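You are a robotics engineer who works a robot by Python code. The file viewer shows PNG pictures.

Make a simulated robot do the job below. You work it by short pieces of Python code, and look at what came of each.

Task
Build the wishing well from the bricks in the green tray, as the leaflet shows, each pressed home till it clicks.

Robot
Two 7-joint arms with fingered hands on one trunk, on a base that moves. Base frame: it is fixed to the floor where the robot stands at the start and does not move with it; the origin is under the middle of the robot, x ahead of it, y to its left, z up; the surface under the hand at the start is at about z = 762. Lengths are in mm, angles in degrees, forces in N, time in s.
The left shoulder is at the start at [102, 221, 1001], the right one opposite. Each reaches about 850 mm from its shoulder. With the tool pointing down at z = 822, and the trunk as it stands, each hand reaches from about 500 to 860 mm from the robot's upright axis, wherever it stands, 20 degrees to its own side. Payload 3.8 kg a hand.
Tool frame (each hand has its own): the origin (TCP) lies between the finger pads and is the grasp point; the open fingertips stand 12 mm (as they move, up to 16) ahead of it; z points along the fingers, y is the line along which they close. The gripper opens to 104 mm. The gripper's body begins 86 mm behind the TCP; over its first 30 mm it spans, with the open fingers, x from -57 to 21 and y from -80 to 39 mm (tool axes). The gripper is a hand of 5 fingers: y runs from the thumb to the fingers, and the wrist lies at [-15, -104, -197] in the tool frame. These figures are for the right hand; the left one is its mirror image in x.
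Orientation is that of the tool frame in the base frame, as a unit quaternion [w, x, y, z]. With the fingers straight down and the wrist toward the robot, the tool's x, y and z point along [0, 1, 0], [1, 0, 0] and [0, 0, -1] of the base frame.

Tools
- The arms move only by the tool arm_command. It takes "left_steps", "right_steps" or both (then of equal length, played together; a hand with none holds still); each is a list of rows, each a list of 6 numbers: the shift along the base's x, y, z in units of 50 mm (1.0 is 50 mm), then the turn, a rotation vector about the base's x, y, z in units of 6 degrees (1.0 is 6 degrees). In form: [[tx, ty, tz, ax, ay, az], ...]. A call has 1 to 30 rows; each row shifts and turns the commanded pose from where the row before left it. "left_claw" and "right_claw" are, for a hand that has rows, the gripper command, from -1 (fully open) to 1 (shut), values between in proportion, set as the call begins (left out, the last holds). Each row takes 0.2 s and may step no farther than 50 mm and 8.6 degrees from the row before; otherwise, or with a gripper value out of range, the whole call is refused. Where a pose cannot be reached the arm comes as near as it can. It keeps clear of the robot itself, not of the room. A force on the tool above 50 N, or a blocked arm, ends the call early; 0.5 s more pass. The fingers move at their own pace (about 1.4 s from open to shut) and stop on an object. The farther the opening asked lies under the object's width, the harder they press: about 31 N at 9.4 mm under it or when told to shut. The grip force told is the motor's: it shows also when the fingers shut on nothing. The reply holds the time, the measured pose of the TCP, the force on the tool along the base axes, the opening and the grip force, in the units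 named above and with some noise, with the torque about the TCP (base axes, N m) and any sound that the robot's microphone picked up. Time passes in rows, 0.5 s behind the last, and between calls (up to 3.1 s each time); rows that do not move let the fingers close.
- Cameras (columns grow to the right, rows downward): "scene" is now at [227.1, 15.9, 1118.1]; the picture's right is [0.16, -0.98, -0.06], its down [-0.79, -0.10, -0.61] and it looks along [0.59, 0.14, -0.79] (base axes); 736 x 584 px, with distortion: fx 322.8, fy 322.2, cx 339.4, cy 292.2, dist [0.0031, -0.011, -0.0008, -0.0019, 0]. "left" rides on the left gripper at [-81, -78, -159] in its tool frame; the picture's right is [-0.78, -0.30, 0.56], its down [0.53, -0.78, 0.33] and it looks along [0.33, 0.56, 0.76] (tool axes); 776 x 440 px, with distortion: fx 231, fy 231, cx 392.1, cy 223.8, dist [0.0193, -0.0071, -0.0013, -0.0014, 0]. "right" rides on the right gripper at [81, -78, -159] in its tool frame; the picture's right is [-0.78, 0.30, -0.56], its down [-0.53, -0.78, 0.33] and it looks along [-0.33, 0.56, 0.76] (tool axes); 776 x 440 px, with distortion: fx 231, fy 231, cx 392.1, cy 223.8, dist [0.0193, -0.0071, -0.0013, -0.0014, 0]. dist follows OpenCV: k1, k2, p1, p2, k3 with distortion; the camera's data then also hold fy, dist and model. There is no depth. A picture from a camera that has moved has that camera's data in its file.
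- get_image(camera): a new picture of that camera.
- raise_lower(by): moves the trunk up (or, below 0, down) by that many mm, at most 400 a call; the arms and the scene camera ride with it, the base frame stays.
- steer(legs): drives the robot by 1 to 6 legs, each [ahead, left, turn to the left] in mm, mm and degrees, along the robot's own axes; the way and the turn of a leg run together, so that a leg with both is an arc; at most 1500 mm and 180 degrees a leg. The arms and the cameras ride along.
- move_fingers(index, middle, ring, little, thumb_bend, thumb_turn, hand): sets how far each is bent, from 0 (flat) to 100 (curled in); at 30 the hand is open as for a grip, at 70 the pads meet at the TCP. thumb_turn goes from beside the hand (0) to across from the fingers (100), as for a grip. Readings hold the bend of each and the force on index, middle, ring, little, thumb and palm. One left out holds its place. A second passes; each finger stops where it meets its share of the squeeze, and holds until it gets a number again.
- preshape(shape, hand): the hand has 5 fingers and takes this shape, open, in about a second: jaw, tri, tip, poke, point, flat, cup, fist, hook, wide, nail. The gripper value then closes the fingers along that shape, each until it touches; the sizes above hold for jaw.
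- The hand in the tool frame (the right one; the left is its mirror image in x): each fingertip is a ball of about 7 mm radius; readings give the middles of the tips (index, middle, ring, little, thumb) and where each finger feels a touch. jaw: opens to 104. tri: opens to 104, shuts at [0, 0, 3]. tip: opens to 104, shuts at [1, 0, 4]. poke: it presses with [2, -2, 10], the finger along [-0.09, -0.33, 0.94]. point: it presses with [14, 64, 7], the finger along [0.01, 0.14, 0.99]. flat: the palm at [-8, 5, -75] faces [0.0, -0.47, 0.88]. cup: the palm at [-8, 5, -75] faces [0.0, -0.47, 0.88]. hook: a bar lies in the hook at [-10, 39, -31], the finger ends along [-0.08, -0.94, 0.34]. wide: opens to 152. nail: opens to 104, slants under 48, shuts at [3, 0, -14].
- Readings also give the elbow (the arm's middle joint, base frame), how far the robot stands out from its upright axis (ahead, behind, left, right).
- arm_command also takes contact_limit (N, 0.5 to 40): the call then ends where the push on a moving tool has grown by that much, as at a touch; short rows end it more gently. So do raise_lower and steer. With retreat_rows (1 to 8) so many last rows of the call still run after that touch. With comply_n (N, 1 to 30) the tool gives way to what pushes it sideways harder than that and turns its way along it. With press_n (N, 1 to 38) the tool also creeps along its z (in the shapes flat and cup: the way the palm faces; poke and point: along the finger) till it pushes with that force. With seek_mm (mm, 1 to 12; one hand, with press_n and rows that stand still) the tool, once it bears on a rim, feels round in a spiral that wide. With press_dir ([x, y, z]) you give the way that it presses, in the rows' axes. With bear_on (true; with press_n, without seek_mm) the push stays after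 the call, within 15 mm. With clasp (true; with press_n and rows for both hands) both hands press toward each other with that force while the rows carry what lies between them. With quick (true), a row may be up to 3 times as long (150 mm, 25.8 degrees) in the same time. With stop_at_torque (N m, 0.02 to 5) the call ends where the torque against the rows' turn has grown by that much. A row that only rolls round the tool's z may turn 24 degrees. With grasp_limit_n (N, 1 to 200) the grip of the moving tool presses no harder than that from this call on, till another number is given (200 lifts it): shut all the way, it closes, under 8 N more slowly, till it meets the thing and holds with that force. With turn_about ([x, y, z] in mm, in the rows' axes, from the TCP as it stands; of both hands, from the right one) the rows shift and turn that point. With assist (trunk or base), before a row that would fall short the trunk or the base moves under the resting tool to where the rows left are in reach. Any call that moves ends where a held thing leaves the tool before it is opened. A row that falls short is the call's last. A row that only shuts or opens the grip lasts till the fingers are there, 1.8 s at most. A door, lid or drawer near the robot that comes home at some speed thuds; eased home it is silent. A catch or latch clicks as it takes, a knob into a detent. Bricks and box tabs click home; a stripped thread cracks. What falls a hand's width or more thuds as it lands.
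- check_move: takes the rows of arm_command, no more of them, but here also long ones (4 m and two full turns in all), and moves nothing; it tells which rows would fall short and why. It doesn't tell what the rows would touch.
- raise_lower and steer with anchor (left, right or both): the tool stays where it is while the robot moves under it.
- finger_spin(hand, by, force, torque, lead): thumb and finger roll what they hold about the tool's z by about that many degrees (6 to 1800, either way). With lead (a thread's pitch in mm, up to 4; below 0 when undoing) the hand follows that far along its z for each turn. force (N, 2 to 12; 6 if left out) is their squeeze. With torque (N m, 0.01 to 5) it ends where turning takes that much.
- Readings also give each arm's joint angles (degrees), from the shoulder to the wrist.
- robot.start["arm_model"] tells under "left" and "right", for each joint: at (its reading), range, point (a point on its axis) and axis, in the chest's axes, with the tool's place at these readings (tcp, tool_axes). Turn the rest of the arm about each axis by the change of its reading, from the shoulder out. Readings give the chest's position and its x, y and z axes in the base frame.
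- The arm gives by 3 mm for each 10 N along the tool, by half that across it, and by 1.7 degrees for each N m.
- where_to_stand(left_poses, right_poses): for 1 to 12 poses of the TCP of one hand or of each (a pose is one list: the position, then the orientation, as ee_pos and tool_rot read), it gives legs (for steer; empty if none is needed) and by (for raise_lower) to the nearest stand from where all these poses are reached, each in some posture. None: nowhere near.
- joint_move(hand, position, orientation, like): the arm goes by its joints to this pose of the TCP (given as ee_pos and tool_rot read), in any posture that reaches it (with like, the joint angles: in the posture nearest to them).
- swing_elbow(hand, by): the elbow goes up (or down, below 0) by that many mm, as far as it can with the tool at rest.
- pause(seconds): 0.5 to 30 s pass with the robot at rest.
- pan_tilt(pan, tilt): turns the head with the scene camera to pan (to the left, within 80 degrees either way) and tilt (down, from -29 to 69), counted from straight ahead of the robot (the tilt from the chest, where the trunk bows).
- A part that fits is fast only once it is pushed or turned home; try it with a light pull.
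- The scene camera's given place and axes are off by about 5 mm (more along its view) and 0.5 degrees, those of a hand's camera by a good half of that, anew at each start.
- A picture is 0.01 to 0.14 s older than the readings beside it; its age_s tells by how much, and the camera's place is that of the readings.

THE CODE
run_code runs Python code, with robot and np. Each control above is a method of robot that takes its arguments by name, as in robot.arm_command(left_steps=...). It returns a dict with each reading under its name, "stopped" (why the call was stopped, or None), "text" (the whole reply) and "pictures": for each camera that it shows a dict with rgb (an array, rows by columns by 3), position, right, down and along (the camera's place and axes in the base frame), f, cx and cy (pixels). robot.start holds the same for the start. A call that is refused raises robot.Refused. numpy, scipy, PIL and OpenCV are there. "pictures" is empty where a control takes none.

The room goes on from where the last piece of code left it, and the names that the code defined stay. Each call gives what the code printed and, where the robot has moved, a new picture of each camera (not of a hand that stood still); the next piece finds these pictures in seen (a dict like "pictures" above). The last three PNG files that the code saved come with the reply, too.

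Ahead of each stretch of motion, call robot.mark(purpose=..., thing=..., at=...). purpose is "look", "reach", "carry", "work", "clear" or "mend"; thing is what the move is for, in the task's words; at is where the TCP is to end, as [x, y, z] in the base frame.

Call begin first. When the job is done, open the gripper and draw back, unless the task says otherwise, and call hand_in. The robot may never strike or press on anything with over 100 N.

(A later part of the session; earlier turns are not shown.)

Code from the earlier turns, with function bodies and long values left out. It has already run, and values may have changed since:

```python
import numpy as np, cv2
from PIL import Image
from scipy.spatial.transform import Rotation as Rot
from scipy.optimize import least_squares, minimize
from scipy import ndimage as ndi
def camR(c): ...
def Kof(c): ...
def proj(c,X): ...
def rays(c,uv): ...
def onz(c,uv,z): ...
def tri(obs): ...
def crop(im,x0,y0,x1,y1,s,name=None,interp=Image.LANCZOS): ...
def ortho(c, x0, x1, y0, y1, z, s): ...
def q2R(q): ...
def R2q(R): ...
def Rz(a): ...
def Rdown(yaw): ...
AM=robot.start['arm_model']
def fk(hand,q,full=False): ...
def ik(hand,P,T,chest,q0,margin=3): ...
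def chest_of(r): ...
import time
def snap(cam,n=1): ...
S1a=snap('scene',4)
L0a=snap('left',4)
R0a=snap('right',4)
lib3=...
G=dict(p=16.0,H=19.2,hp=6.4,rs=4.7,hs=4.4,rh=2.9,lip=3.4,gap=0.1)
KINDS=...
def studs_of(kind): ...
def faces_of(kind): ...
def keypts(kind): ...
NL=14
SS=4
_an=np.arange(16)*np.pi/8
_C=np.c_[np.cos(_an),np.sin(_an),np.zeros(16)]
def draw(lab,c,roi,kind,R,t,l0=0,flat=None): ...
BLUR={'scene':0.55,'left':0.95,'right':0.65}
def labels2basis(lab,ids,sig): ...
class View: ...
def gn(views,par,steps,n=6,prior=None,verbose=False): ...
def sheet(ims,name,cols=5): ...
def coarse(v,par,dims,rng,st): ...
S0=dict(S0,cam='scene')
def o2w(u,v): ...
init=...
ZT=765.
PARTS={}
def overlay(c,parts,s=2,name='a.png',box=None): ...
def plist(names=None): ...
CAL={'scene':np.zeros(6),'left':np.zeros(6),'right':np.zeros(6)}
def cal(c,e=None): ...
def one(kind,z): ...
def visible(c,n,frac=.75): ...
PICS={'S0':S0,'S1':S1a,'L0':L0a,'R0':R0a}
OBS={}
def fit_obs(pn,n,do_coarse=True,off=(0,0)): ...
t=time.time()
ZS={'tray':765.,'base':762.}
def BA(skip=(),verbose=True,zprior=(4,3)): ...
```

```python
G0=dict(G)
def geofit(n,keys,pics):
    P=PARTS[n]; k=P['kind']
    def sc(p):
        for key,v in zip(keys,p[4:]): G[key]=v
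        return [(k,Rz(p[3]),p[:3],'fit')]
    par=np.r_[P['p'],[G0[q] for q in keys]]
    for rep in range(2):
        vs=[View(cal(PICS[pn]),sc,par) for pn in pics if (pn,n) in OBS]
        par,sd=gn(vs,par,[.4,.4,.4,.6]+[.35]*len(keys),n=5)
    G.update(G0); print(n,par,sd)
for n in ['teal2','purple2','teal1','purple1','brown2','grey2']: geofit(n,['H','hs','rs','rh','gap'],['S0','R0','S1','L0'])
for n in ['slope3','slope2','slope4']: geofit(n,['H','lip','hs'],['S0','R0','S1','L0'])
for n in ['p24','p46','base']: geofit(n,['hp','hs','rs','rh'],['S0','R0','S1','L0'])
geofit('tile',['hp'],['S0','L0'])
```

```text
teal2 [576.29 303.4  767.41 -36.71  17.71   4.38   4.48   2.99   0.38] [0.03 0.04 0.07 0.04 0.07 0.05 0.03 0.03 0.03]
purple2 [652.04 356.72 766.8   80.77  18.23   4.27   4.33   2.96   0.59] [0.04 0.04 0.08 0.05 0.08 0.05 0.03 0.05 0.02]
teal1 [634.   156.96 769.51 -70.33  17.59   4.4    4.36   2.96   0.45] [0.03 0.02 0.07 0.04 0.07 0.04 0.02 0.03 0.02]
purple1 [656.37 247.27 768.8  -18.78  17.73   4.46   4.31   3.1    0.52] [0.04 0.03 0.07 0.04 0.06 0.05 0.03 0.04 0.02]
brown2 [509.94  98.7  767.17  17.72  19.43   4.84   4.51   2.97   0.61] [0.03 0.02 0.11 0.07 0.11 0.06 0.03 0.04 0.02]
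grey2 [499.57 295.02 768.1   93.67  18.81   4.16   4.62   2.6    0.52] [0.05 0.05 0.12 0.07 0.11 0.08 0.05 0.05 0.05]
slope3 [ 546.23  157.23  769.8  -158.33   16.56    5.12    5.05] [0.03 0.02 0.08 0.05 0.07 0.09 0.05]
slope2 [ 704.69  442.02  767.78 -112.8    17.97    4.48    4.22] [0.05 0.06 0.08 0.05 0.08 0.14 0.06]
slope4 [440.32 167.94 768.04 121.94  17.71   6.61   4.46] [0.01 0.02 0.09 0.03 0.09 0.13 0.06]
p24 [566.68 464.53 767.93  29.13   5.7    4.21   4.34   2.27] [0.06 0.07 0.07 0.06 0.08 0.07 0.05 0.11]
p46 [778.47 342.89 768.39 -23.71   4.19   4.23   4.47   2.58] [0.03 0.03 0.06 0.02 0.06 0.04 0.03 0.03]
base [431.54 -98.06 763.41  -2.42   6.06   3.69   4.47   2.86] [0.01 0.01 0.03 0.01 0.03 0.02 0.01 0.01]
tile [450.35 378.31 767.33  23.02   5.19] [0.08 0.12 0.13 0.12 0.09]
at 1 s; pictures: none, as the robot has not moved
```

```python
G.update(H=18.6,hp=5.8,rs=4.5,rh=2.9,hs=4.4,gap=0.4,lip=5.0)
for rep in range(2):
    for pn in PICS:
        for n in PARTS:
            if (pn,n) in OBS: fit_obs(pn,n,do_coarse=False)
    BA(verbose=rep==1)
for n in PARTS: print(n,PARTS[n]['p'])
print(tri([(cal(S0),(407,158)),(cal(R0a),(343,166)),(cal(L0a),(538.5,92.5)),(cal(S1a),(223,356))]))
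print(tri([(cal(S0),(328,363)),(cal(R0a),(137,359)),(cal(L0a),(699,296))]))
ST=robot.start
def row_to(hand,P,R,st=None):
    st=st or ST
    p0=np.array(st[hand+'_ee_pos']); R0=q2R(st[hand+'_tool_rot'])
    return list((np.array(P)-p0)/50)+list(np.degrees(Rot.from_matrix(R@R0.T).as_rotvec())/6)
t=time.time()
r=robot.check_move(left_steps=[row_to('left',[431,-98,900],Rdown(-2)),[0,0,-2.4,0,0,0]]); print(r, time.time()-t)
r=robot.check_move(left_steps=[row_to('left',[431,-98,900],Rdown(-92)),[0,0,-2.4,0,0,0]]); print(r, time.time()-t)
r=robot.check_move(left_steps=[row_to('left',[782,438,840],Rdown(66)),[0,0,-1.2,0,0,0]]); print(r, time.time()-t)
r=robot.check_move(left_steps=[row_to('left',[450,378,840],Rdown(23)),[0,0,-1.2,0,0,0]]); print(r, time.time()-t)
```

```text
{'scene': array([ 5.8 ,  2.1 , -7.89, -0.2 , -0.09,  0.04]), 'left': array([ 0.22,  1.87,  1.18,  0.41,  0.28, -0.2 ]), 'right': array([ 1.24,  1.18, -7.33,  0.13, -0.01, -0.24])} {'tray': np.float64(767.5017838981379), 'base': np.float64(763.2256384512799)} cost 39.95216324037051 sd [1.15 1.07 0.89 0.07 0.1  0.09 1.42 1.11 1.12 0.13 0.12 0.11 0.94 1.26 1.19 0.11 0.12 0.11 1.3  1.22]
perpic {'L0': array([ 0.  ,  0.04,  0.01,  0.01,  0.01, -0.01]), 'R0': array([ 0.03,  0.03, -0.07,  0.  , -0.  , -0.01]), 'S0': array([ 0.16, -0.11,  0.01,  0.05,  0.02,  0.01]), 'S1': array([-0.13,  0.12, -0.03, -0.05, -0.02, -0.01])}
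{('L0', 'round'): array([ 0.3, -0.5])}
white1 [782.4  437.01 767.5  -24.3 ]
p46 [778.16 341.97 767.5  -23.69]
round [781.65 237.29 767.5  -12.38]
slope1 [ 755.17  186.29  767.5  -149.07]
brown1 [783.03 103.14 767.5   27.85]
orange1 [724.21  59.91 767.5    7.25]
white2 [677.63  76.85 767.5   78.63]
grey1 [607.66  61.46 767.5  -13.05]
teal1 [634.83 157.03 767.5  -70.27]
purple1 [656.88 247.42 767.5  -18.7 ]
purple2 [651.59 355.29 767.5   80.7 ]
slope2 [ 704.76  441.04  767.5  -112.99]
p24 [567.96 464.39 767.5   29.06]
teal2 [576.43 302.38 767.5  -36.63]
grey2 [500.75 294.77 767.5   93.3 ]
slope3 [ 546.35  157.26  767.5  -158.59]
brown2 [510.11  98.42 767.5   17.72]
slope4 [440.7  167.44 767.5  121.93]
orange2 [430.25 276.78 767.5  -20.28]
tile [450.51 376.94 767.5   23.41]
base [431.86 -98.51 763.23  -2.37]
(array([794.42,  -3.66, 784.61]), [array([-0.6,  1.5]), array([1.1, 0.7]), array([0.1, 0. ]), array([-1.3, -1.2])])
(array([371.5 ,  70.01, 779.52]), [array([-2.5,  0.8]), array([1.7, 0.1]), array([ 0.4, -1.3])])
{'stopped': None, 'text': 'every row is in reach\nleft fingertips at the last pose, as now bent (base frame): [[489.0, -106.0, 777.0], [490.0, -89.0, 776.0], [492.0, -72.0, 780.0], [489.0, -57.0, 799.0], [372.0, -96.0, 778.0]]', 'every row is in reach': '', 'left fingertips at the last pose, as now bent (base frame)': [[489.0, -106.0, 777.0], [490.0, -89.0, 776.0], [492.0, -72.0, 780.0], [489.0, -57.0, 799.0], [372.0, -96.0, 778.0]], 'pictures': {}} 0.13878989219665527
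{'stopped': None, 'text': 'every row is in reach\nleft fingertips at the last pose, as now bent (base frame): [[423.0, -156.0, 777.0], [440.0, -158.0, 776.0], [457.0, -159.0, 780.0], [472.0, -157.0, 799.0], [433.0, -39.0, 778.0]]', 'every row is in reach': '', 'left fingertips at the last pose, as now bent (base frame)': [[423.0, -156.0, 777.0], [440.0, -158.0, 776.0], [457.0, -159.0, 780.0], [472.0, -157.0, 799.0], [433.0, -39.0, 778.0]], 'pictures': {}} 0.2491905689239502
{'stopped': None, 'text': 'left hand would fall short: row 1, 2 (row 1: the arm is stretched; short by 16.0 mm and 3.0 degrees; the last pose is in reach with the trunk moved by -50.0 mm; with assist the robot looks for a place from which the rows are in reach)\nleft fingertips at the last pose, as now bent (base frame): [[811.0, 488.0, 777.0], [796.0, 496.0, 776.0], [781.0, 504.0, 780.0], [766.0, 507.0, 799.0], [758.0, 384.0, 778.0]]', 'left hand would fall short': 'row 1, 2 (row 1: the arm is stretched; short by 16.0 mm and 3.0 degrees; the last pose is in reach with the trunk moved by -50.0 mm; with assist the robot looks for a place from which the rows are in reach)', 'left fingertips at the last pose, as now bent (base frame)': [[811.0, 488.0, 777.0], [796.0, 496.0, 776.0], [781.0, 504.0, 780.0], [766.0, 507.0, 799.0], [758.0, 384.0, 778.0]], 'pictures': {}} 0.5601511001586914
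{'stopped': None, 'text': 'every row is in reach\nleft fingertips at the last pose, as now bent (base frame): [[506.0, 395.0, 777.0], [500.0, 411.0, 776.0], [494.0, 427.0, 780.0], [485.0, 440.0, 799.0], [395.0, 355.0, 778.0]]', 'every row is in reach': '', 'left fingertips at the last pose, as now bent (base frame)': [[506.0, 395.0, 777.0], [500.0, 411.0, 776.0], [494.0, 427.0, 780.0], [485.0, 440.0, 799.0], [395.0, 355.0, 778.0]], 'pictures': {}} 0.6485059261322021
at 1 s; pictures: scene
```

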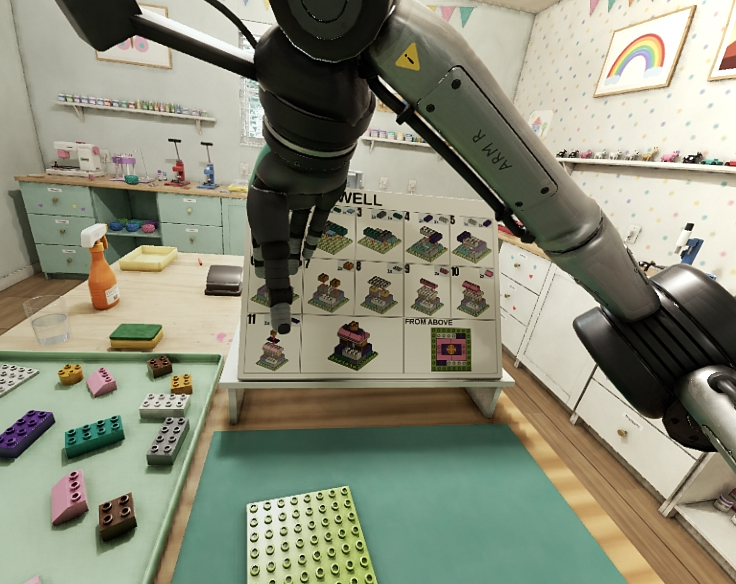

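```python
def chk(hand,P,R,up=60):
    r=robot.check_move(**{hand+'_steps':[row_to(hand,np.array(P)+[0,0,up],R),[0,0,-up/50,0,0,0]]})
    return 'every row' in r['text'], r['text'].split('\n')[0]
t=time.time()
for n,P in PARTS.items():
    y0=P['p'][3]; ys=sorted(((y0+90*k+180)%360)-180 for k in range(4)); out=[]
    for y in ys:
        if abs(y)>140: continue
        ok,tx=chk('left',[P['p'][0],P['p'][1],785],Rdown(y))
        along=abs(((y-y0+90)%180)-90)<45
        out.append(f"{y:.0f}{'L' if along else 'W'}:{'ok' if ok else 'NO'}")
    print(n,out)
print(time.time()-t)
for z in [790,850,900,950]:
    print(z,[(y,chk('left',[432,-98,z],Rdown(y),30)[0]) for y in [88,45,-2,-92,-135]])
RIM=np.array([onz(cal(S0),uv,783) for uv in [(190,131),(407,158),(328,365),(23,271)]])[:,:2]; print(RIM)
def planview(name='a.png',extra=None):
    s=2; I=np.full((1200,1600,3),255,np.uint8); f=lambda X:np.round(np.c_[(600-np.atleast_2d(X)[:,1])*s,(920-np.atleast_2d(X)[:,0])*s]).astype(np.int32)
    cv2.polylines(I,[f(RIM)],True,(0,150,0),2)
    for n,P in PARTS.items():
        for F,k in faces_of(P['kind']): cv2.polylines(I,[f(F@Rz(P['p'][3]).T+P['p'][:3])],True,(0,0,0),1)
        cv2.putText(I,n,tuple(int(v) for v in f(P['p'][:3])[0]-[25,0]),0,.55,(200,0,0),2)
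    for x in range(350,901,50): cv2.putText(I,str(x),(0,int((920-x)*s)),0,.5,(0,0,200),1)
    for y in range(-150,601,50): cv2.putText(I,str(y),(int((600-y)*s),1190),0,.5,(0,0,200),1)
    if extra: extra(I,f)
    Image.fromarray(I).save(name)
planview()
```

```text
white1 ['-114W:NO', '-24L:NO', '66W:NO']
p46 ['-114W:NO', '-24L:ok', '66W:ok']
round ['-102W:NO', '-12L:ok', '78W:NO']
slope1 ['-59W:ok', '31L:ok', '121W:NO']
brown1 ['-62W:NO', '28L:ok', '118W:NO']
orange1 ['-83W:NO', '7L:ok', '97W:NO']
white2 ['-101L:ok', '-11W:ok', '79L:ok']
grey1 ['-103W:ok', '-13L:ok', '77W:NO']
teal1 ['-70L:ok', '20W:ok', '110L:ok']
purple1 ['-109W:ok', '-19L:ok', '71W:ok']
purple2 ['-99L:NO', '-9W:ok', '81L:ok']
slope2 ['-113L:NO', '-23W:ok', '67L:ok']
p24 ['-61W:ok', '29L:ok', '119W:ok']
teal2 ['-127W:ok', '-37L:ok', '53W:ok']
grey2 ['-87L:ok', '3W:ok', '93L:ok']
slope3 ['-69W:ok', '21L:ok', '111W:ok']
brown2 ['-72W:ok', '18L:ok', '108W:ok']
slope4 ['-58L:ok', '32W:ok', '122L:NO']
orange2 ['-110W:ok', '-20L:ok', '70W:ok']
tile ['-67W:ok', '23L:ok', '113W:ok']
base ['-92W:ok', '-2L:ok', '88W:ok']
10.518321990966797
790 [(88, True), (45, True), (-2, True), (-92, True), (-135, True)]
850 [(88, True), (45, True), (-2, True), (-92, True), (-135, False)]
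900 [(88, False), (45, True), (-2, True), (-92, True), (-135, False)]
950 [(88, False), (45, False), (-2, True), (-92, True), (-135, False)]
[[879.9  477.89]
 [802.33  -4.54]
 [368.97  66.32]
 [454.05 551.29]]
at 1 s; pictures: scene, a.png
```

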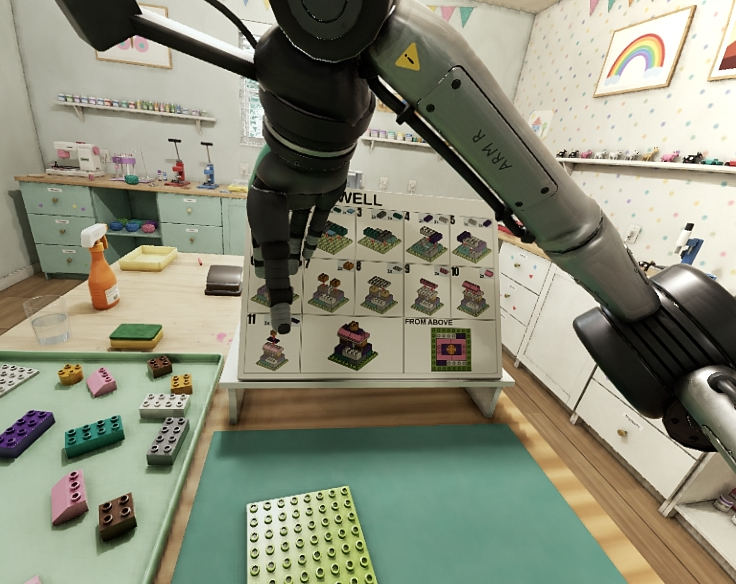

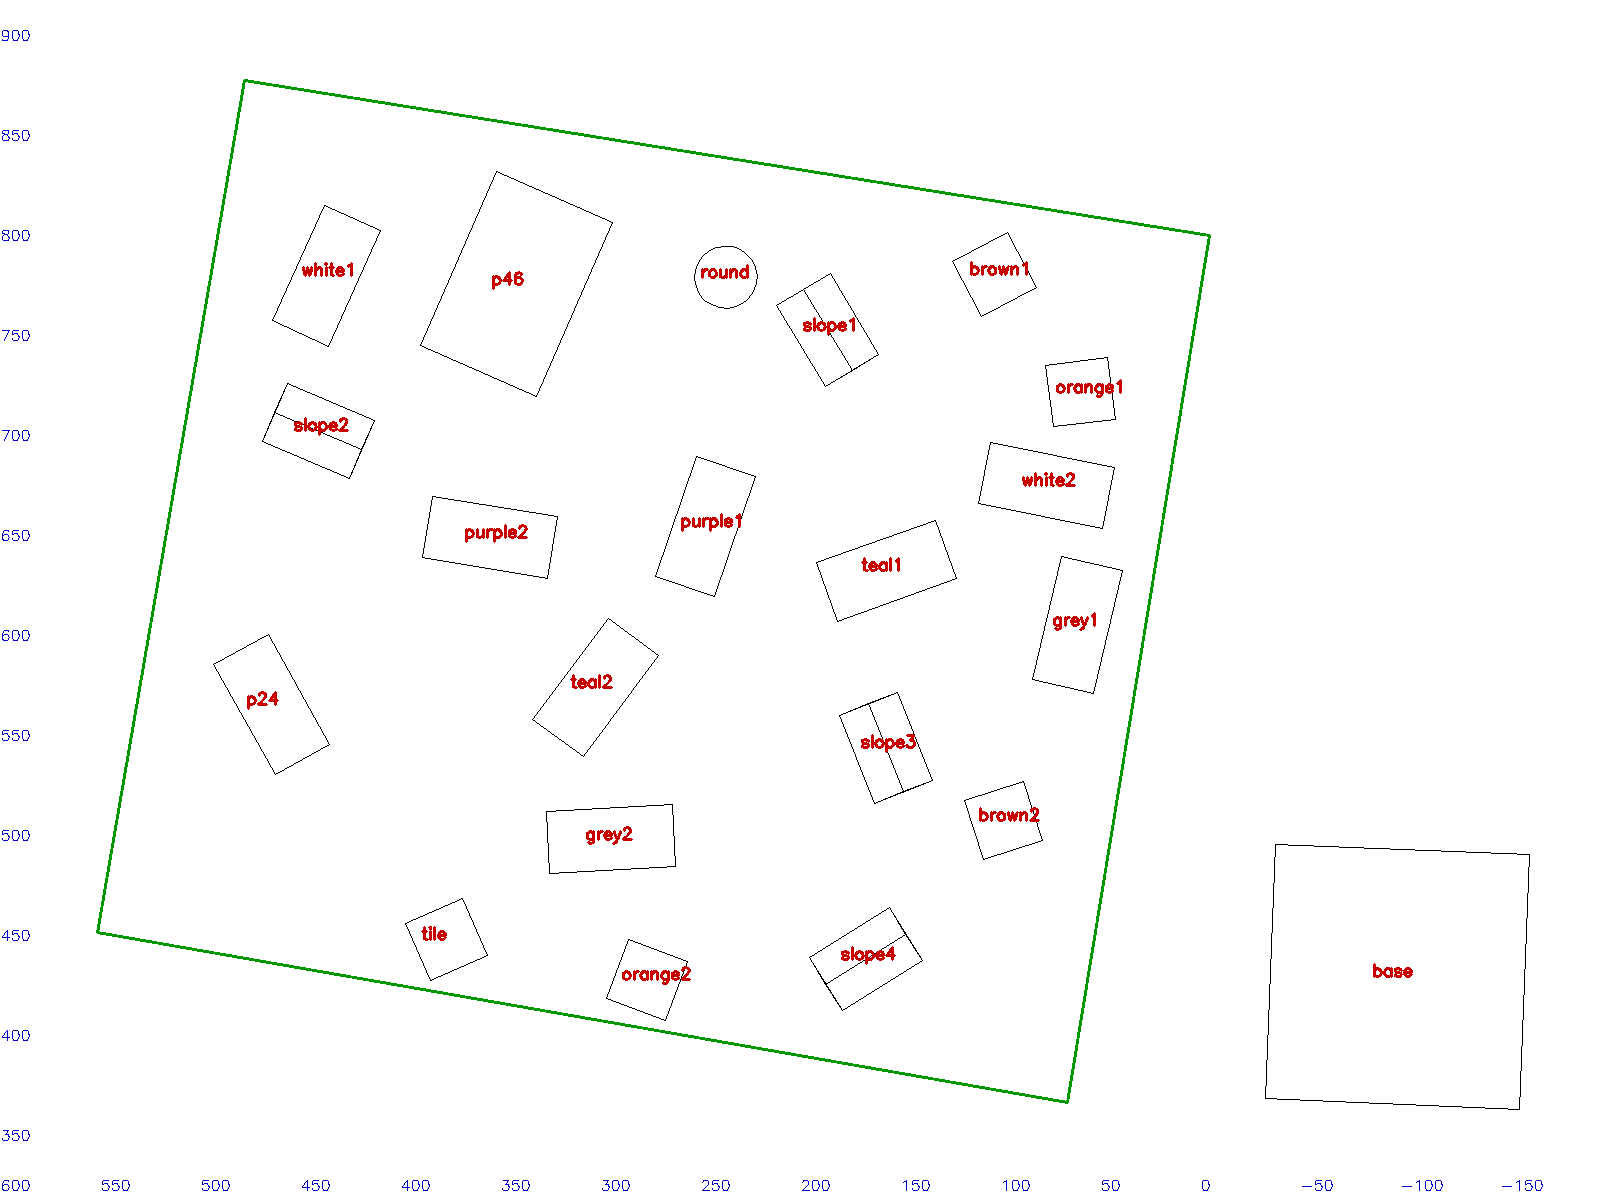

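```python
lib4=r'''
from scipy.spatial.transform import Slerp
LOG=[]
def upd(r):
    global ST
    ST={**ST,**{k:v for k,v in r.items() if k!='pictures'}}; LOG.append({k:v for k,v in r.items() if k!='pictures'}); return r
def pose(hand='left',st=None):
    st=st or ST; return np.array(st[hand+'_ee_pos'],float),q2R(st[hand+'_tool_rot'])
def ypr(R):
    y=np.degrees(np.arctan2(R[1,1]-R[0,0],R[0,1]+R[1,0])); e=Rot.from_matrix(R@Rdown(y).T).as_rotvec(); return np.r_[y,np.degrees(e[:2])]
def rep(r=None,hand='left'):
    r=r or ST; P,R=pose(hand)
    print(f"t={ST['time_s']} stopped={r.get('stopped')} P={P} yaw,tilt={ypr(R)} F={ST[hand+'_ft_force']} T={ST[hand+'_wrist_torque']} open={ST[hand+'_opening']} grip={ST[hand+'_grip_force']} ff={ST[hand+'_finger forces']}")
    known=('left_','right_','time_s','trunk travel','robot x','stands out','chest','head pan')
    for l in r['text'].split('\n'):
        if not l.startswith(known) or not any(l.startswith(k) for k in robot.start): print('   >',l)
def path_rows(hand,wps,vmax=42,wmax=7.5,blend=25,n=None,ease=(2.5,3.5),start=None):
    P0,R0=start or pose(hand); Ps=[P0]+[np.array(w[0],float) for w in wps]; Rs=[R0]
    for w in wps: Rs.append(Rs[-1] if w[1] is None else w[1])
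    L=[max(np.linalg.norm(Ps[i+1]-Ps[i])/vmax,np.degrees(Rot.from_matrix(Rs[i+1]@Rs[i].T).magnitude())/wmax,1e-3) for i in range(len(wps))]
    s=np.r_[0,np.cumsum(L)]; N=1200; ss=np.linspace(0,s[-1],N)
    P=np.stack([np.interp(ss,s,np.array(Ps)[:,k]) for k in range(3)],1)
    Q=Slerp(s,Rot.from_matrix(Rs))(np.clip(ss,0,s[-1])).as_quat()
    for i in range(1,N):
        if Q[i]@Q[i-1]<0: Q[i]*=-1
    w=int(min(N//3,blend/vmax/s[-1]*N))
    if w>0 and len(wps)>1:
        def sm(A):
            E=np.r_[2*A[0]-A[w:0:-1],A,2*A[-1]-A[-2:-w-2:-1]]; return ndi.uniform_filter1d(E,2*w+1,axis=0)[w:-w]
        P=sm(P); Q=sm(Q)
    m=n or max(2,int(np.ceil(s[-1]+(ease[0]+ease[1])/2-0.5)))
    while True:
        k=np.arange(m)+.5; v=np.minimum(1,np.minimum(k/ease[0],(m-k)/ease[1])); u=np.r_[0,np.cumsum(v)]/v.sum()
        if n or np.diff(u).max()*s[-1]<=1.1: break
        m+=1
    f=lambda A:np.stack([np.interp(u*(N-1),np.arange(N),A[:,k]) for k in range(A.shape[1])],1)
    p=f(P); q=Rot.from_quat(f(Q))
    return np.c_[np.diff(p,axis=0)/50,np.degrees((q[1:]*q[:-1].inv()).as_rotvec())/6].tolist()
def check(**rows):
    r=robot.check_move(**rows); ok='every row is in reach' in r['text']
    if not ok: print('CHECK:',r['text'])
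    return ok
def go(wps,claw=None,hand='left',extra={},force=False,**kw):
    rows=path_rows(hand,wps,**kw)
    assert len(rows)<=30,len(rows)
    if not check(**{hand+'_steps':rows}) and not force: raise RuntimeError('out of reach')
    a={hand+'_steps':rows,**extra}
    if claw is not None: a[hand+'_claw']=float(claw)
    r=upd(robot.arm_command(**a)); rep(r,hand); return r
def clawfor(o): return float(np.clip(1-o/52,-1,1))
def mark(p,t,at): robot.mark(purpose=p,thing=t,at=[round(float(v),1) for v in at])
Z6=[0,0,0,0,0,0]
'''
open('lib4.py','w').write(lib4); exec(lib4)
mark('look','baseplate and green tray',ST['left_ee_pos'])
r=upd(robot.pan_tilt(pan=8,tilt=25))
g=PARTS['grey2']['p']
mark('reach','grey 2x4 brick',[g[0],g[1],787])
r=upd(robot.preshape(shape='tri',hand='left')); rep(r); print(r['left_fingertips'],r['left_bend'])
Ppark=np.array([495,-325,825.]); Rpark=Rdown(48)
rr=path_rows('right',[([500,-200,1000],Rdown(20)),(Ppark,Rpark)]); print(len(rr),check(right_steps=rr))
```

```text
t=3.5 stopped=None P=[ 469.7  306.7 1084.1] yaw,tilt=[0. 0. 0.] F=[-0.1, 0.1, 0.3] T=[-0.01, 0.02, 0.01] open=102.1 grip=0.0 ff=[0.0, 0.0, 0.0, 0.1, 0.0, 0.1]
[[-9.0, 57.8, 2.4], [9.2, 58.9, 3.9], [24.8, -7.9, -48.7], [36.8, -9.4, -54.5], [-0.6, -59.0, 2.0]] [31.0, 30.0, 92.0, 92.0, 30.0, 97.0]
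CHECK: right hand would fall short: row 8, 9, 10, 11, 12 (row 8: joint 7 at its end (1 is at the shoulder); short by 21.0 mm and 3.0 degrees; another posture of the arm reaches the last pose; with assist the robot looks for a place from which the rows are in reach)
right fingertips at the last pose, as now bent (base frame): [[529.0, -278.0, 821.0], [543.0, -288.0, 820.0], [555.0, -300.0, 824.0], [565.0, -311.0, 843.0], [455.0, -368.0, 823.0]]
12 False
at 4 s; pictures: scene
```

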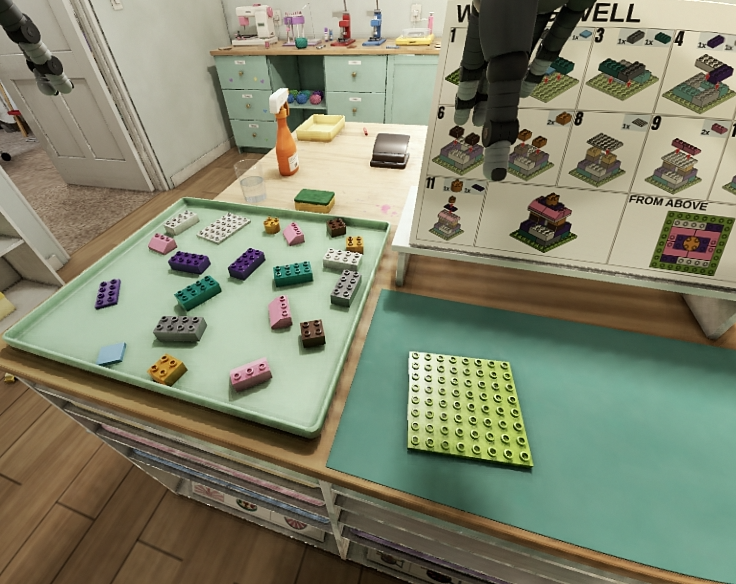

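```python
PICS['S2']=snap('scene',2)
def handcam(hand,P,R):
    c0=robot.start['pictures'][hand]; P0,R0=pose(hand,robot.start)
    Rc=R@R0.T@camR(c0); return dict(c0,cam=hand,position=P+R@R0.T@(c0['position']-P0),right=Rc[:,0],down=Rc[:,1],along=Rc[:,2])
b=PARTS['base']['p'][:3]
box=np.array([b+[i*64,j*64,6] for i in(-1,1) for j in(-1,1)]+[b+[i*32,j*48,125] for i in(-1,1) for j in(-1,1)])
for P,yaw,tx,ty in [([490,-340,830],30,0,0),([490,-350,830],20,0,0),([510,-340,830],25,0,0),([500,-340,830],20,12,0),([520,-330,830],15,15,0),([510,-330,830],25,10,0),([520,-330,830],10,20,0),([490,-335,830],35,0,0)]:
    R=Rot.from_rotvec(np.radians([tx,ty,0])).as_matrix()@Rdown(yaw); P=np.array(P,float)
    c=handcam('right',P,R); U=proj(c,box)
    rr=path_rows('right',[([505,-220,980],Rdown(yaw*.4)),(P,R)]); ok='every row' in robot.check_move(right_steps=rr)['text']
    print(P,yaw,tx,ty,ok,c['position'],np.round(U).astype(int).tolist())
```

```text
[ 490. -340.  830.] 30 0 0 False [ 381.75 -308.65  988.03] [[80, 154], [-5, -1], [270, 128], [202, 18], [54, -71], [-35, -238], [230, -32], [148, -165]]
[ 490. -350.  830.] 20 0 0 True [ 388.83 -300.33  988.03] [[17, 186], [-109, 22], [231, 125], [124, 3], [-68, -63], [-413, -418], [144, -57], [18, -211]]
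[ 510. -340.  830.] 25 0 0 False [ 404.89 -299.33  988.03] [[5, 187], [-87, 22], [234, 135], [142, 13], [-82, -63], [-343, -381], [147, -46], [50, -186]]
[ 500. -340.  830.] 20 12 0 False [ 398.83 -324.27  994.9 ] [[59, 247], [-46, 126], [239, 171], [152, 89], [-37, 50], [-135, -70], [142, 34], [42, -63]]
[ 520. -330.  830.] 15 15 0 True [ 423.55 -314.59  997.73] [[29, 313], [-83, 194], [219, 202], [117, 123], [-103, 137], [-288, -12], [79, 78], [-28, -13]]
[ 510. -330.  830.] 25 10 0 False [ 404.89 -317.39  992.69] [[55, 234], [-33, 103], [247, 171], [170, 82], [-24, 31], [-97, -92], [163, 30], [73, -75]]
[ 520. -330.  830.] 10 20 0 True [ 429.   -321.57 1001.23] [[49, 351], [-72, 250], [218, 223], [112, 158], [-100, 201], [-274, 85], [61, 121], [-50, 46]]
[ 490. -335.  830.] 35 0 0 False [ 379.42 -313.2   988.03] [[109, 143], [44, -4], [287, 131], [234, 28], [107, -65], [64, -187], [264, -18], [198, -143]]
at 4 s; pictures: scene
```

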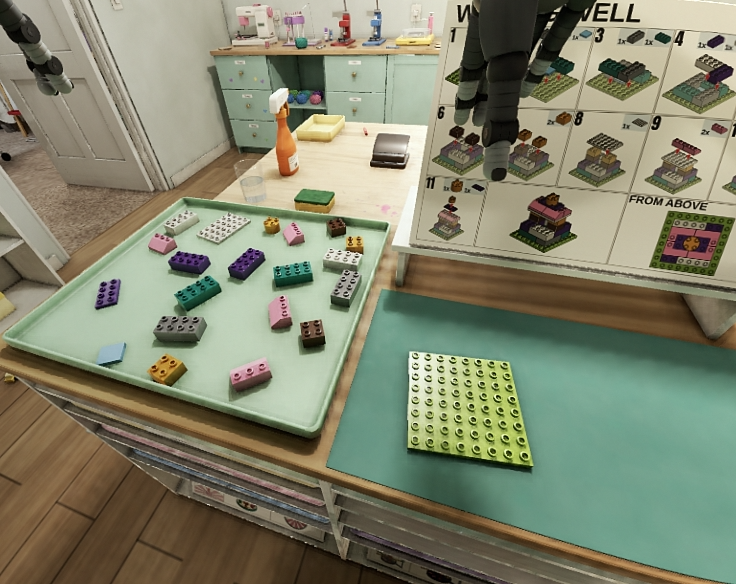

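```python
ch=chest_of(ST); q0=np.array(ST['right_joint angles'])
handpts=np.array([[x,y,z] for x in(-58,24) for y in(-68,74) for z in(-129,11)]+[[81,-78,-159],[-15,-104,-197]])
rg=np.array(AM['right']['range'])
def obj(q,info=False):
    p,t,pts,_=fk('right',q,True); P=ch[0]+ch[1]@p; R=ch[1]@t; c=handcam('right',P,R); U=proj(c,box); Hp=handpts@R.T+P; J=pts@ch[1].T+ch[0]
    pen=lambda v:np.maximum(v,0).ravel()
    r=np.r_[pen(25-U[:,0])/5,pen(U[:,0]-335)/5,pen(20-U[:,1])/5,pen(U[:,1]-420)/5,pen(Hp[:,1]+275)/3,pen(Hp[:,0]-560)/3,pen(800-Hp[:,2])/3,pen(J[3:,1]+300)/5,pen(880-J[3:,2])/5,
       (c['position']-[400,-325,960])/[40,12,20],pen(rg[:,0]+15-q)/2,pen(q-rg[:,1]+15)/2,(q-q0)/60]
    if info: return P,R,c,U,J
    return r
s=least_squares(obj,q0); P,R,c,U,J=obj(s.x,True)
print(s.cost,s.x,P,ypr(R),R[:,2],c['position'],np.round(U).astype(int).tolist(),J)
Ppark,Rpark=P,R
rr=path_rows('right',[(Ppark,Rpark)]); print(len(rr),check(right_steps=rr))
```

```text
7.4890320671910935 [  61.99   98.66  -41.12  114.47  -48.23  100.67 -121.1 ] [ 325.59 -304.35  880.97] [-33.28  49.57  53.43] [-0.7   0.65 -0.29] [ 462.46 -339.72 1013.99] [[300, 159], [214, 151], [266, 19], [157, 25], [182, 167], [89, 157], [125, 62], [25, 65]] [[ 100.72 -152.4  1001.55]
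 [ 100.63 -221.4  1001.53]
 [  91.68 -307.98 1011.13]
 [ 100.09 -513.06 1034.8 ]
 [ 208.93 -507.33 1037.27]
 [ 420.26 -436.02 1035.08]
 [ 400.27 -409.97  990.91]]
14 True
at 4 s; pictures: scene
```

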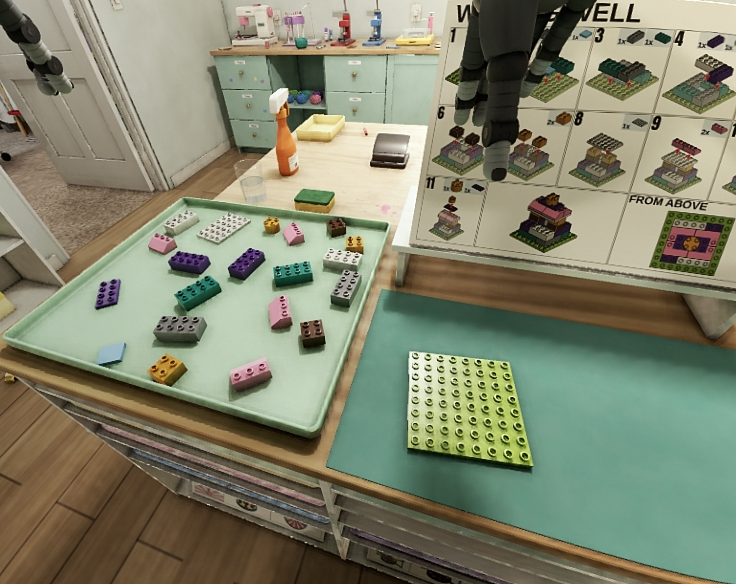

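```python
rng=np.random.default_rng(0); sols=[]
for i in range(25):
    s=least_squares(obj,np.clip(q0+rng.normal(0,35,7),rg[:,0],rg[:,1]),max_nfev=60)
    if all(np.linalg.norm(s.x-o[1])>15 for o in sols): sols.append((s.cost,s.x))
for cst,q in sorted(sols,key=lambda a:a[0])[:7]:
    P,R,c,U,J=obj(q,True); rr=path_rows('right',[(P,R)])
    print(round(cst,1),q,P,R[:,2],R[:,1],c['position'],len(rr),'every row' in robot.check_move(right_steps=rr[:30])['text'],np.round(U).astype(int).tolist())
```

```text
6.5 [ 121.27  109.73 -101.36  128.43  -73.95   46.85 -157.1 ] [ 455.37 -301.71  841.39] [-0.    0.57 -0.82] [1.   0.01 0.  ] [ 376.72 -325.21 1017.3 ] 11 True [[223, 336], [120, 295], [296, 231], [211, 206], [128, 240], [25, 202], [206, 174], [112, 147]]
6.6 [ 134.76  111.45 -111.69  128.77  -77.98   52.63 -157.14] [ 450.8  -303.7   840.09] [-0.02  0.54 -0.84] [1.   0.04 0.  ] [ 372.57 -323.62 1016.62] 11 True [[220, 325], [117, 280], [295, 223], [211, 195], [130, 223], [25, 182], [209, 161], [113, 131]]
7.5 [  62.9    98.64  -41.93  114.57  -48.34  100.69 -121.08] [ 325.39 -304.36  880.97] [-0.7   0.65 -0.3 ] [ 0.33 -0.08 -0.94] [ 462.   -339.64 1014.28] 14 True [[300, 159], [213, 151], [267, 19], [157, 25], [182, 166], [89, 157], [125, 61], [25, 65]]
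7.7 [  51.5    97.52  -31.    113.01  -48.09  101.43 -121.43] [ 330.07 -303.68  880.85] [-0.72  0.64 -0.28] [ 0.31 -0.07 -0.95] [ 469.37 -336.74 1011.93] 14 True [[301, 159], [214, 150], [269, 19], [157, 22], [184, 169], [90, 157], [128, 65], [24, 65]]
7.7 [  84.46   99.09  -61.11  116.93  -50.54  101.18 -120.11] [ 319.66 -304.85  880.94] [-0.69  0.65 -0.33] [ 0.36 -0.09 -0.93] [ 450.76 -339.47 1019.84] 13 True [[299, 158], [212, 151], [268, 19], [160, 25], [179, 158], [85, 150], [126, 51], [25, 57]]
8.7 [  -9.73   60.34   42.28  126.04  -86.92   68.4  -157.22] [ 458.02 -305.51  840.35] [-0.04  0.54 -0.84] [1.   0.07 0.  ] [ 381.04 -328.48 1017.06] 11 True [[215, 326], [116, 278], [294, 225], [212, 194], [123, 225], [24, 181], [205, 163], [114, 131]]
11.0 [  -3.52  101.2    20.69  104.8   -46.64  102.08 -124.56] [ 360.7  -307.77  879.37] [-0.75  0.6  -0.27] [ 0.28 -0.08 -0.96] [ 506.33 -331.24 1005.55] 14 True [[298, 176], [209, 163], [267, 47], [150, 40], [189, 202], [91, 184], [136, 114], [24, 101]]
at 4 s; pictures: scene
```

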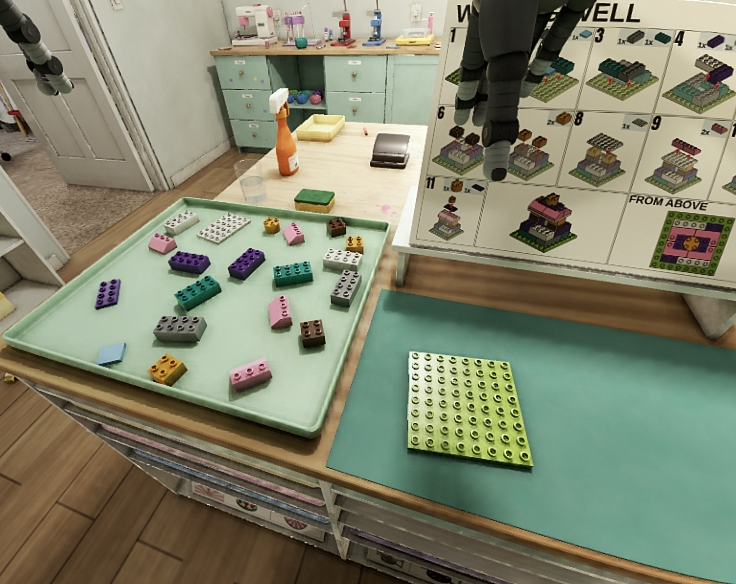

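```python
Ppark=np.array([462,-290,825.]); Rpark=Rot.from_euler('x',44,degrees=True).as_matrix()@Rdown(0)
c=handcam('right',Ppark,Rpark); print(c['position'],np.round(proj(c,box)).astype(int).tolist(),(handpts@Rpark.T+Ppark).min(0),(handpts@Rpark.T+Ppark).max(0))
g=PARTS['grey2']['p']; yaw=g[3]-90
rl=path_rows('left',[([g[0],g[1],830],Rdown(yaw))],n=12)
rr=path_rows('right',[(Ppark,Rpark)],n=12)
print(np.abs(rl).max(0),np.abs(rr).max(0))
if check(left_steps=rl,right_steps=rr):
    mark('reach','grey 2x4 brick',[g[0],g[1],785])
    r=upd(robot.arm_command(left_steps=rl,right_steps=rr,left_claw=clawfor(56))); rep(r); rep(r,'right'); print(r['left_fingertips'],r['left_joint angles'],r['chest position'])
```

```text
[ 383.92 -341.31  995.13] [[241, 354], [151, 318], [309, 242], [232, 226], [132, 260], [53, 234], [207, 190], [130, 177]] [ 358.   -437.64  776.8 ] [ 536.   -265.09  995.64]
[0.07 0.03 0.56 0.   0.   0.06] [0.11 0.5  0.48 0.81 0.   0.  ]
t=6.4 stopped=None P=[500.5 294.6 830.4] yaw,tilt=[3.16 0.08 0.08] F=[0.3, 0.3, -0.8] T=[0.02, -0.01, -0.04] open=56.0 grip=0.0 ff=[0.1, 0.0, 0.0, 0.0, 0.0, 0.0]
   > left joints allow a turn about the tool's z of: [210.0, -120.0]
   > right joints allow a turn about the tool's z of: [360.0, 0.0]
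t=6.4 stopped=None P=[ 463.  -291.1  824. ] yaw,tilt=[-0.17 44.36  0.1 ] F=[-0.4, -0.2, 0.4] T=[0.0, -0.04, 0.02] open=103.7 grip=0.1 ff=[0.1, 0.0, 0.0, 0.0, 0.0, 0.0]
   > left joints allow a turn about the tool's z of: [210.0, -120.0]
   > right joints allow a turn about the tool's z of: [360.0, 0.0]
[[-9.3, 35.2, 3.9], [8.7, 35.6, 4.1], [24.4, -7.3, -54.8], [36.9, -7.8, -62.2], [-0.6, -36.4, 2.9]] [77.8, 87.4, -53.7, 132.2, 64.5, -70.4, 51.4] [64.2, -0.2, 1015.1]
at 6 s; pictures: scene, right, left
```

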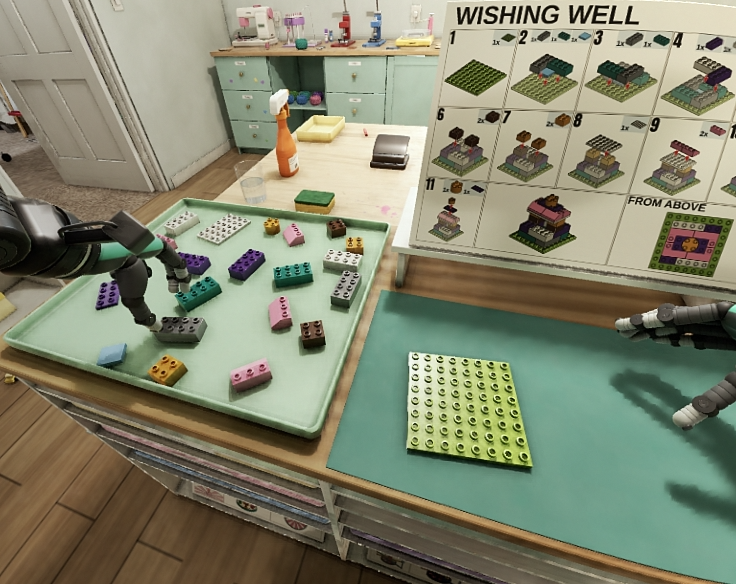

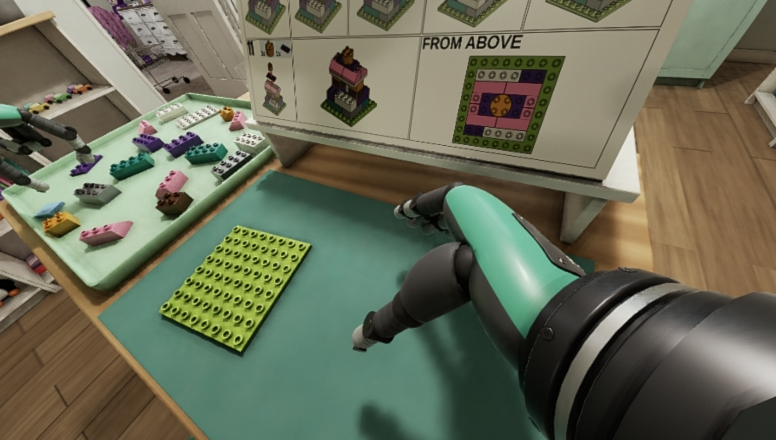

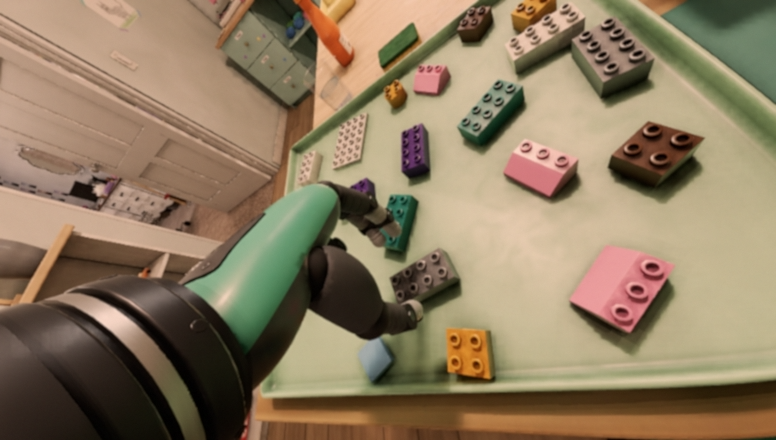

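```python
PICS['S3']=snap('scene',2); PICS['L1']=snap('left',2); PICS['R1']=snap('right',2)
im=PICS['S3']['rgb']
crop(im,435,25,736,190,5,'a.png')
crop(im,490,170,736,285,5,'b.png')
ims=[]
todo={'S2':[n for n in PARTS],'L1':['grey2','orange2','slope4','slope3','brown2','teal1','purple1','grey1','slope1','round','p46','white2'],'R1':['base','slope4','orange2','grey2','teal2','teal1','purple1','brown2','purple2']}
for pn,ns in todo.items():
    for n in ns:
        I=fit_obs(pn,n,do_coarse=pn!='S2')
        if pn!='S2': ims.append(I)
sheet(ims,'c.png',7)
BA(); print(PARTS['base'],PARTS['grey2'])
```

```text
{'scene': array([ 5.43,  2.24, -8.09, -0.23, -0.15,  0.  ]), 'left': array([-0.25,  1.2 ,  0.59,  0.16,  0.25, -0.17]), 'right': array([ 0.38,  1.21, -7.66,  0.2 , -0.01, -0.24])} {'tray': np.float64(767.2016308820232), 'base': np.float64(763.0859275692648)} cost 91.82420237932791 sd [0.78 0.79 0.7  0.05 0.07 0.07 0.89 0.83 0.71 0.07 0.06 0.08 0.69 0.93 0.8  0.05 0.07 0.09 0.67 0.63]
perpic {'L0': array([0.03, 0.04, 0.23, 0.05, 0.01, 0.  ]), 'L1': array([-0.03, -0.01, -0.22, -0.05, -0.01, -0.01]), 'R0': array([ 0.01,  0.15, -0.08, -0.01, -0.02, -0.06]), 'R1': array([ 0.  , -0.12,  0.  ,  0.02,  0.02,  0.06]), 'S0': array([ 0.13, -0.12,  0.07,  0.03,  0.01,  0.  ]), 'S1': array([-0.18,  0.1 , -0.12, -0.04, -0.03, -0.01]), 'S2': array([0.08, 0.03, 0.03, 0.01, 0.02, 0.01])}
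{('L0', 'round'): array([ 0.3, -0.6]), ('L0', 'purple1'): array([0.4, 0.1]), ('L0', 'brown2'): array([-0.4,  0. ]), ('L0', 'orange2'): array([-0.5, -0.4]), ('L1', 'grey2'): array([-0.4, -1.5])}
{'kind': 'base', 'p': array([431.52, -97.77, 763.09,  -2.27])} {'kind': 'b24', 'p': array([499.79, 295.77, 767.2 ,  93.21])}
at 6 s; pictures: a.png, b.png, c.png
```

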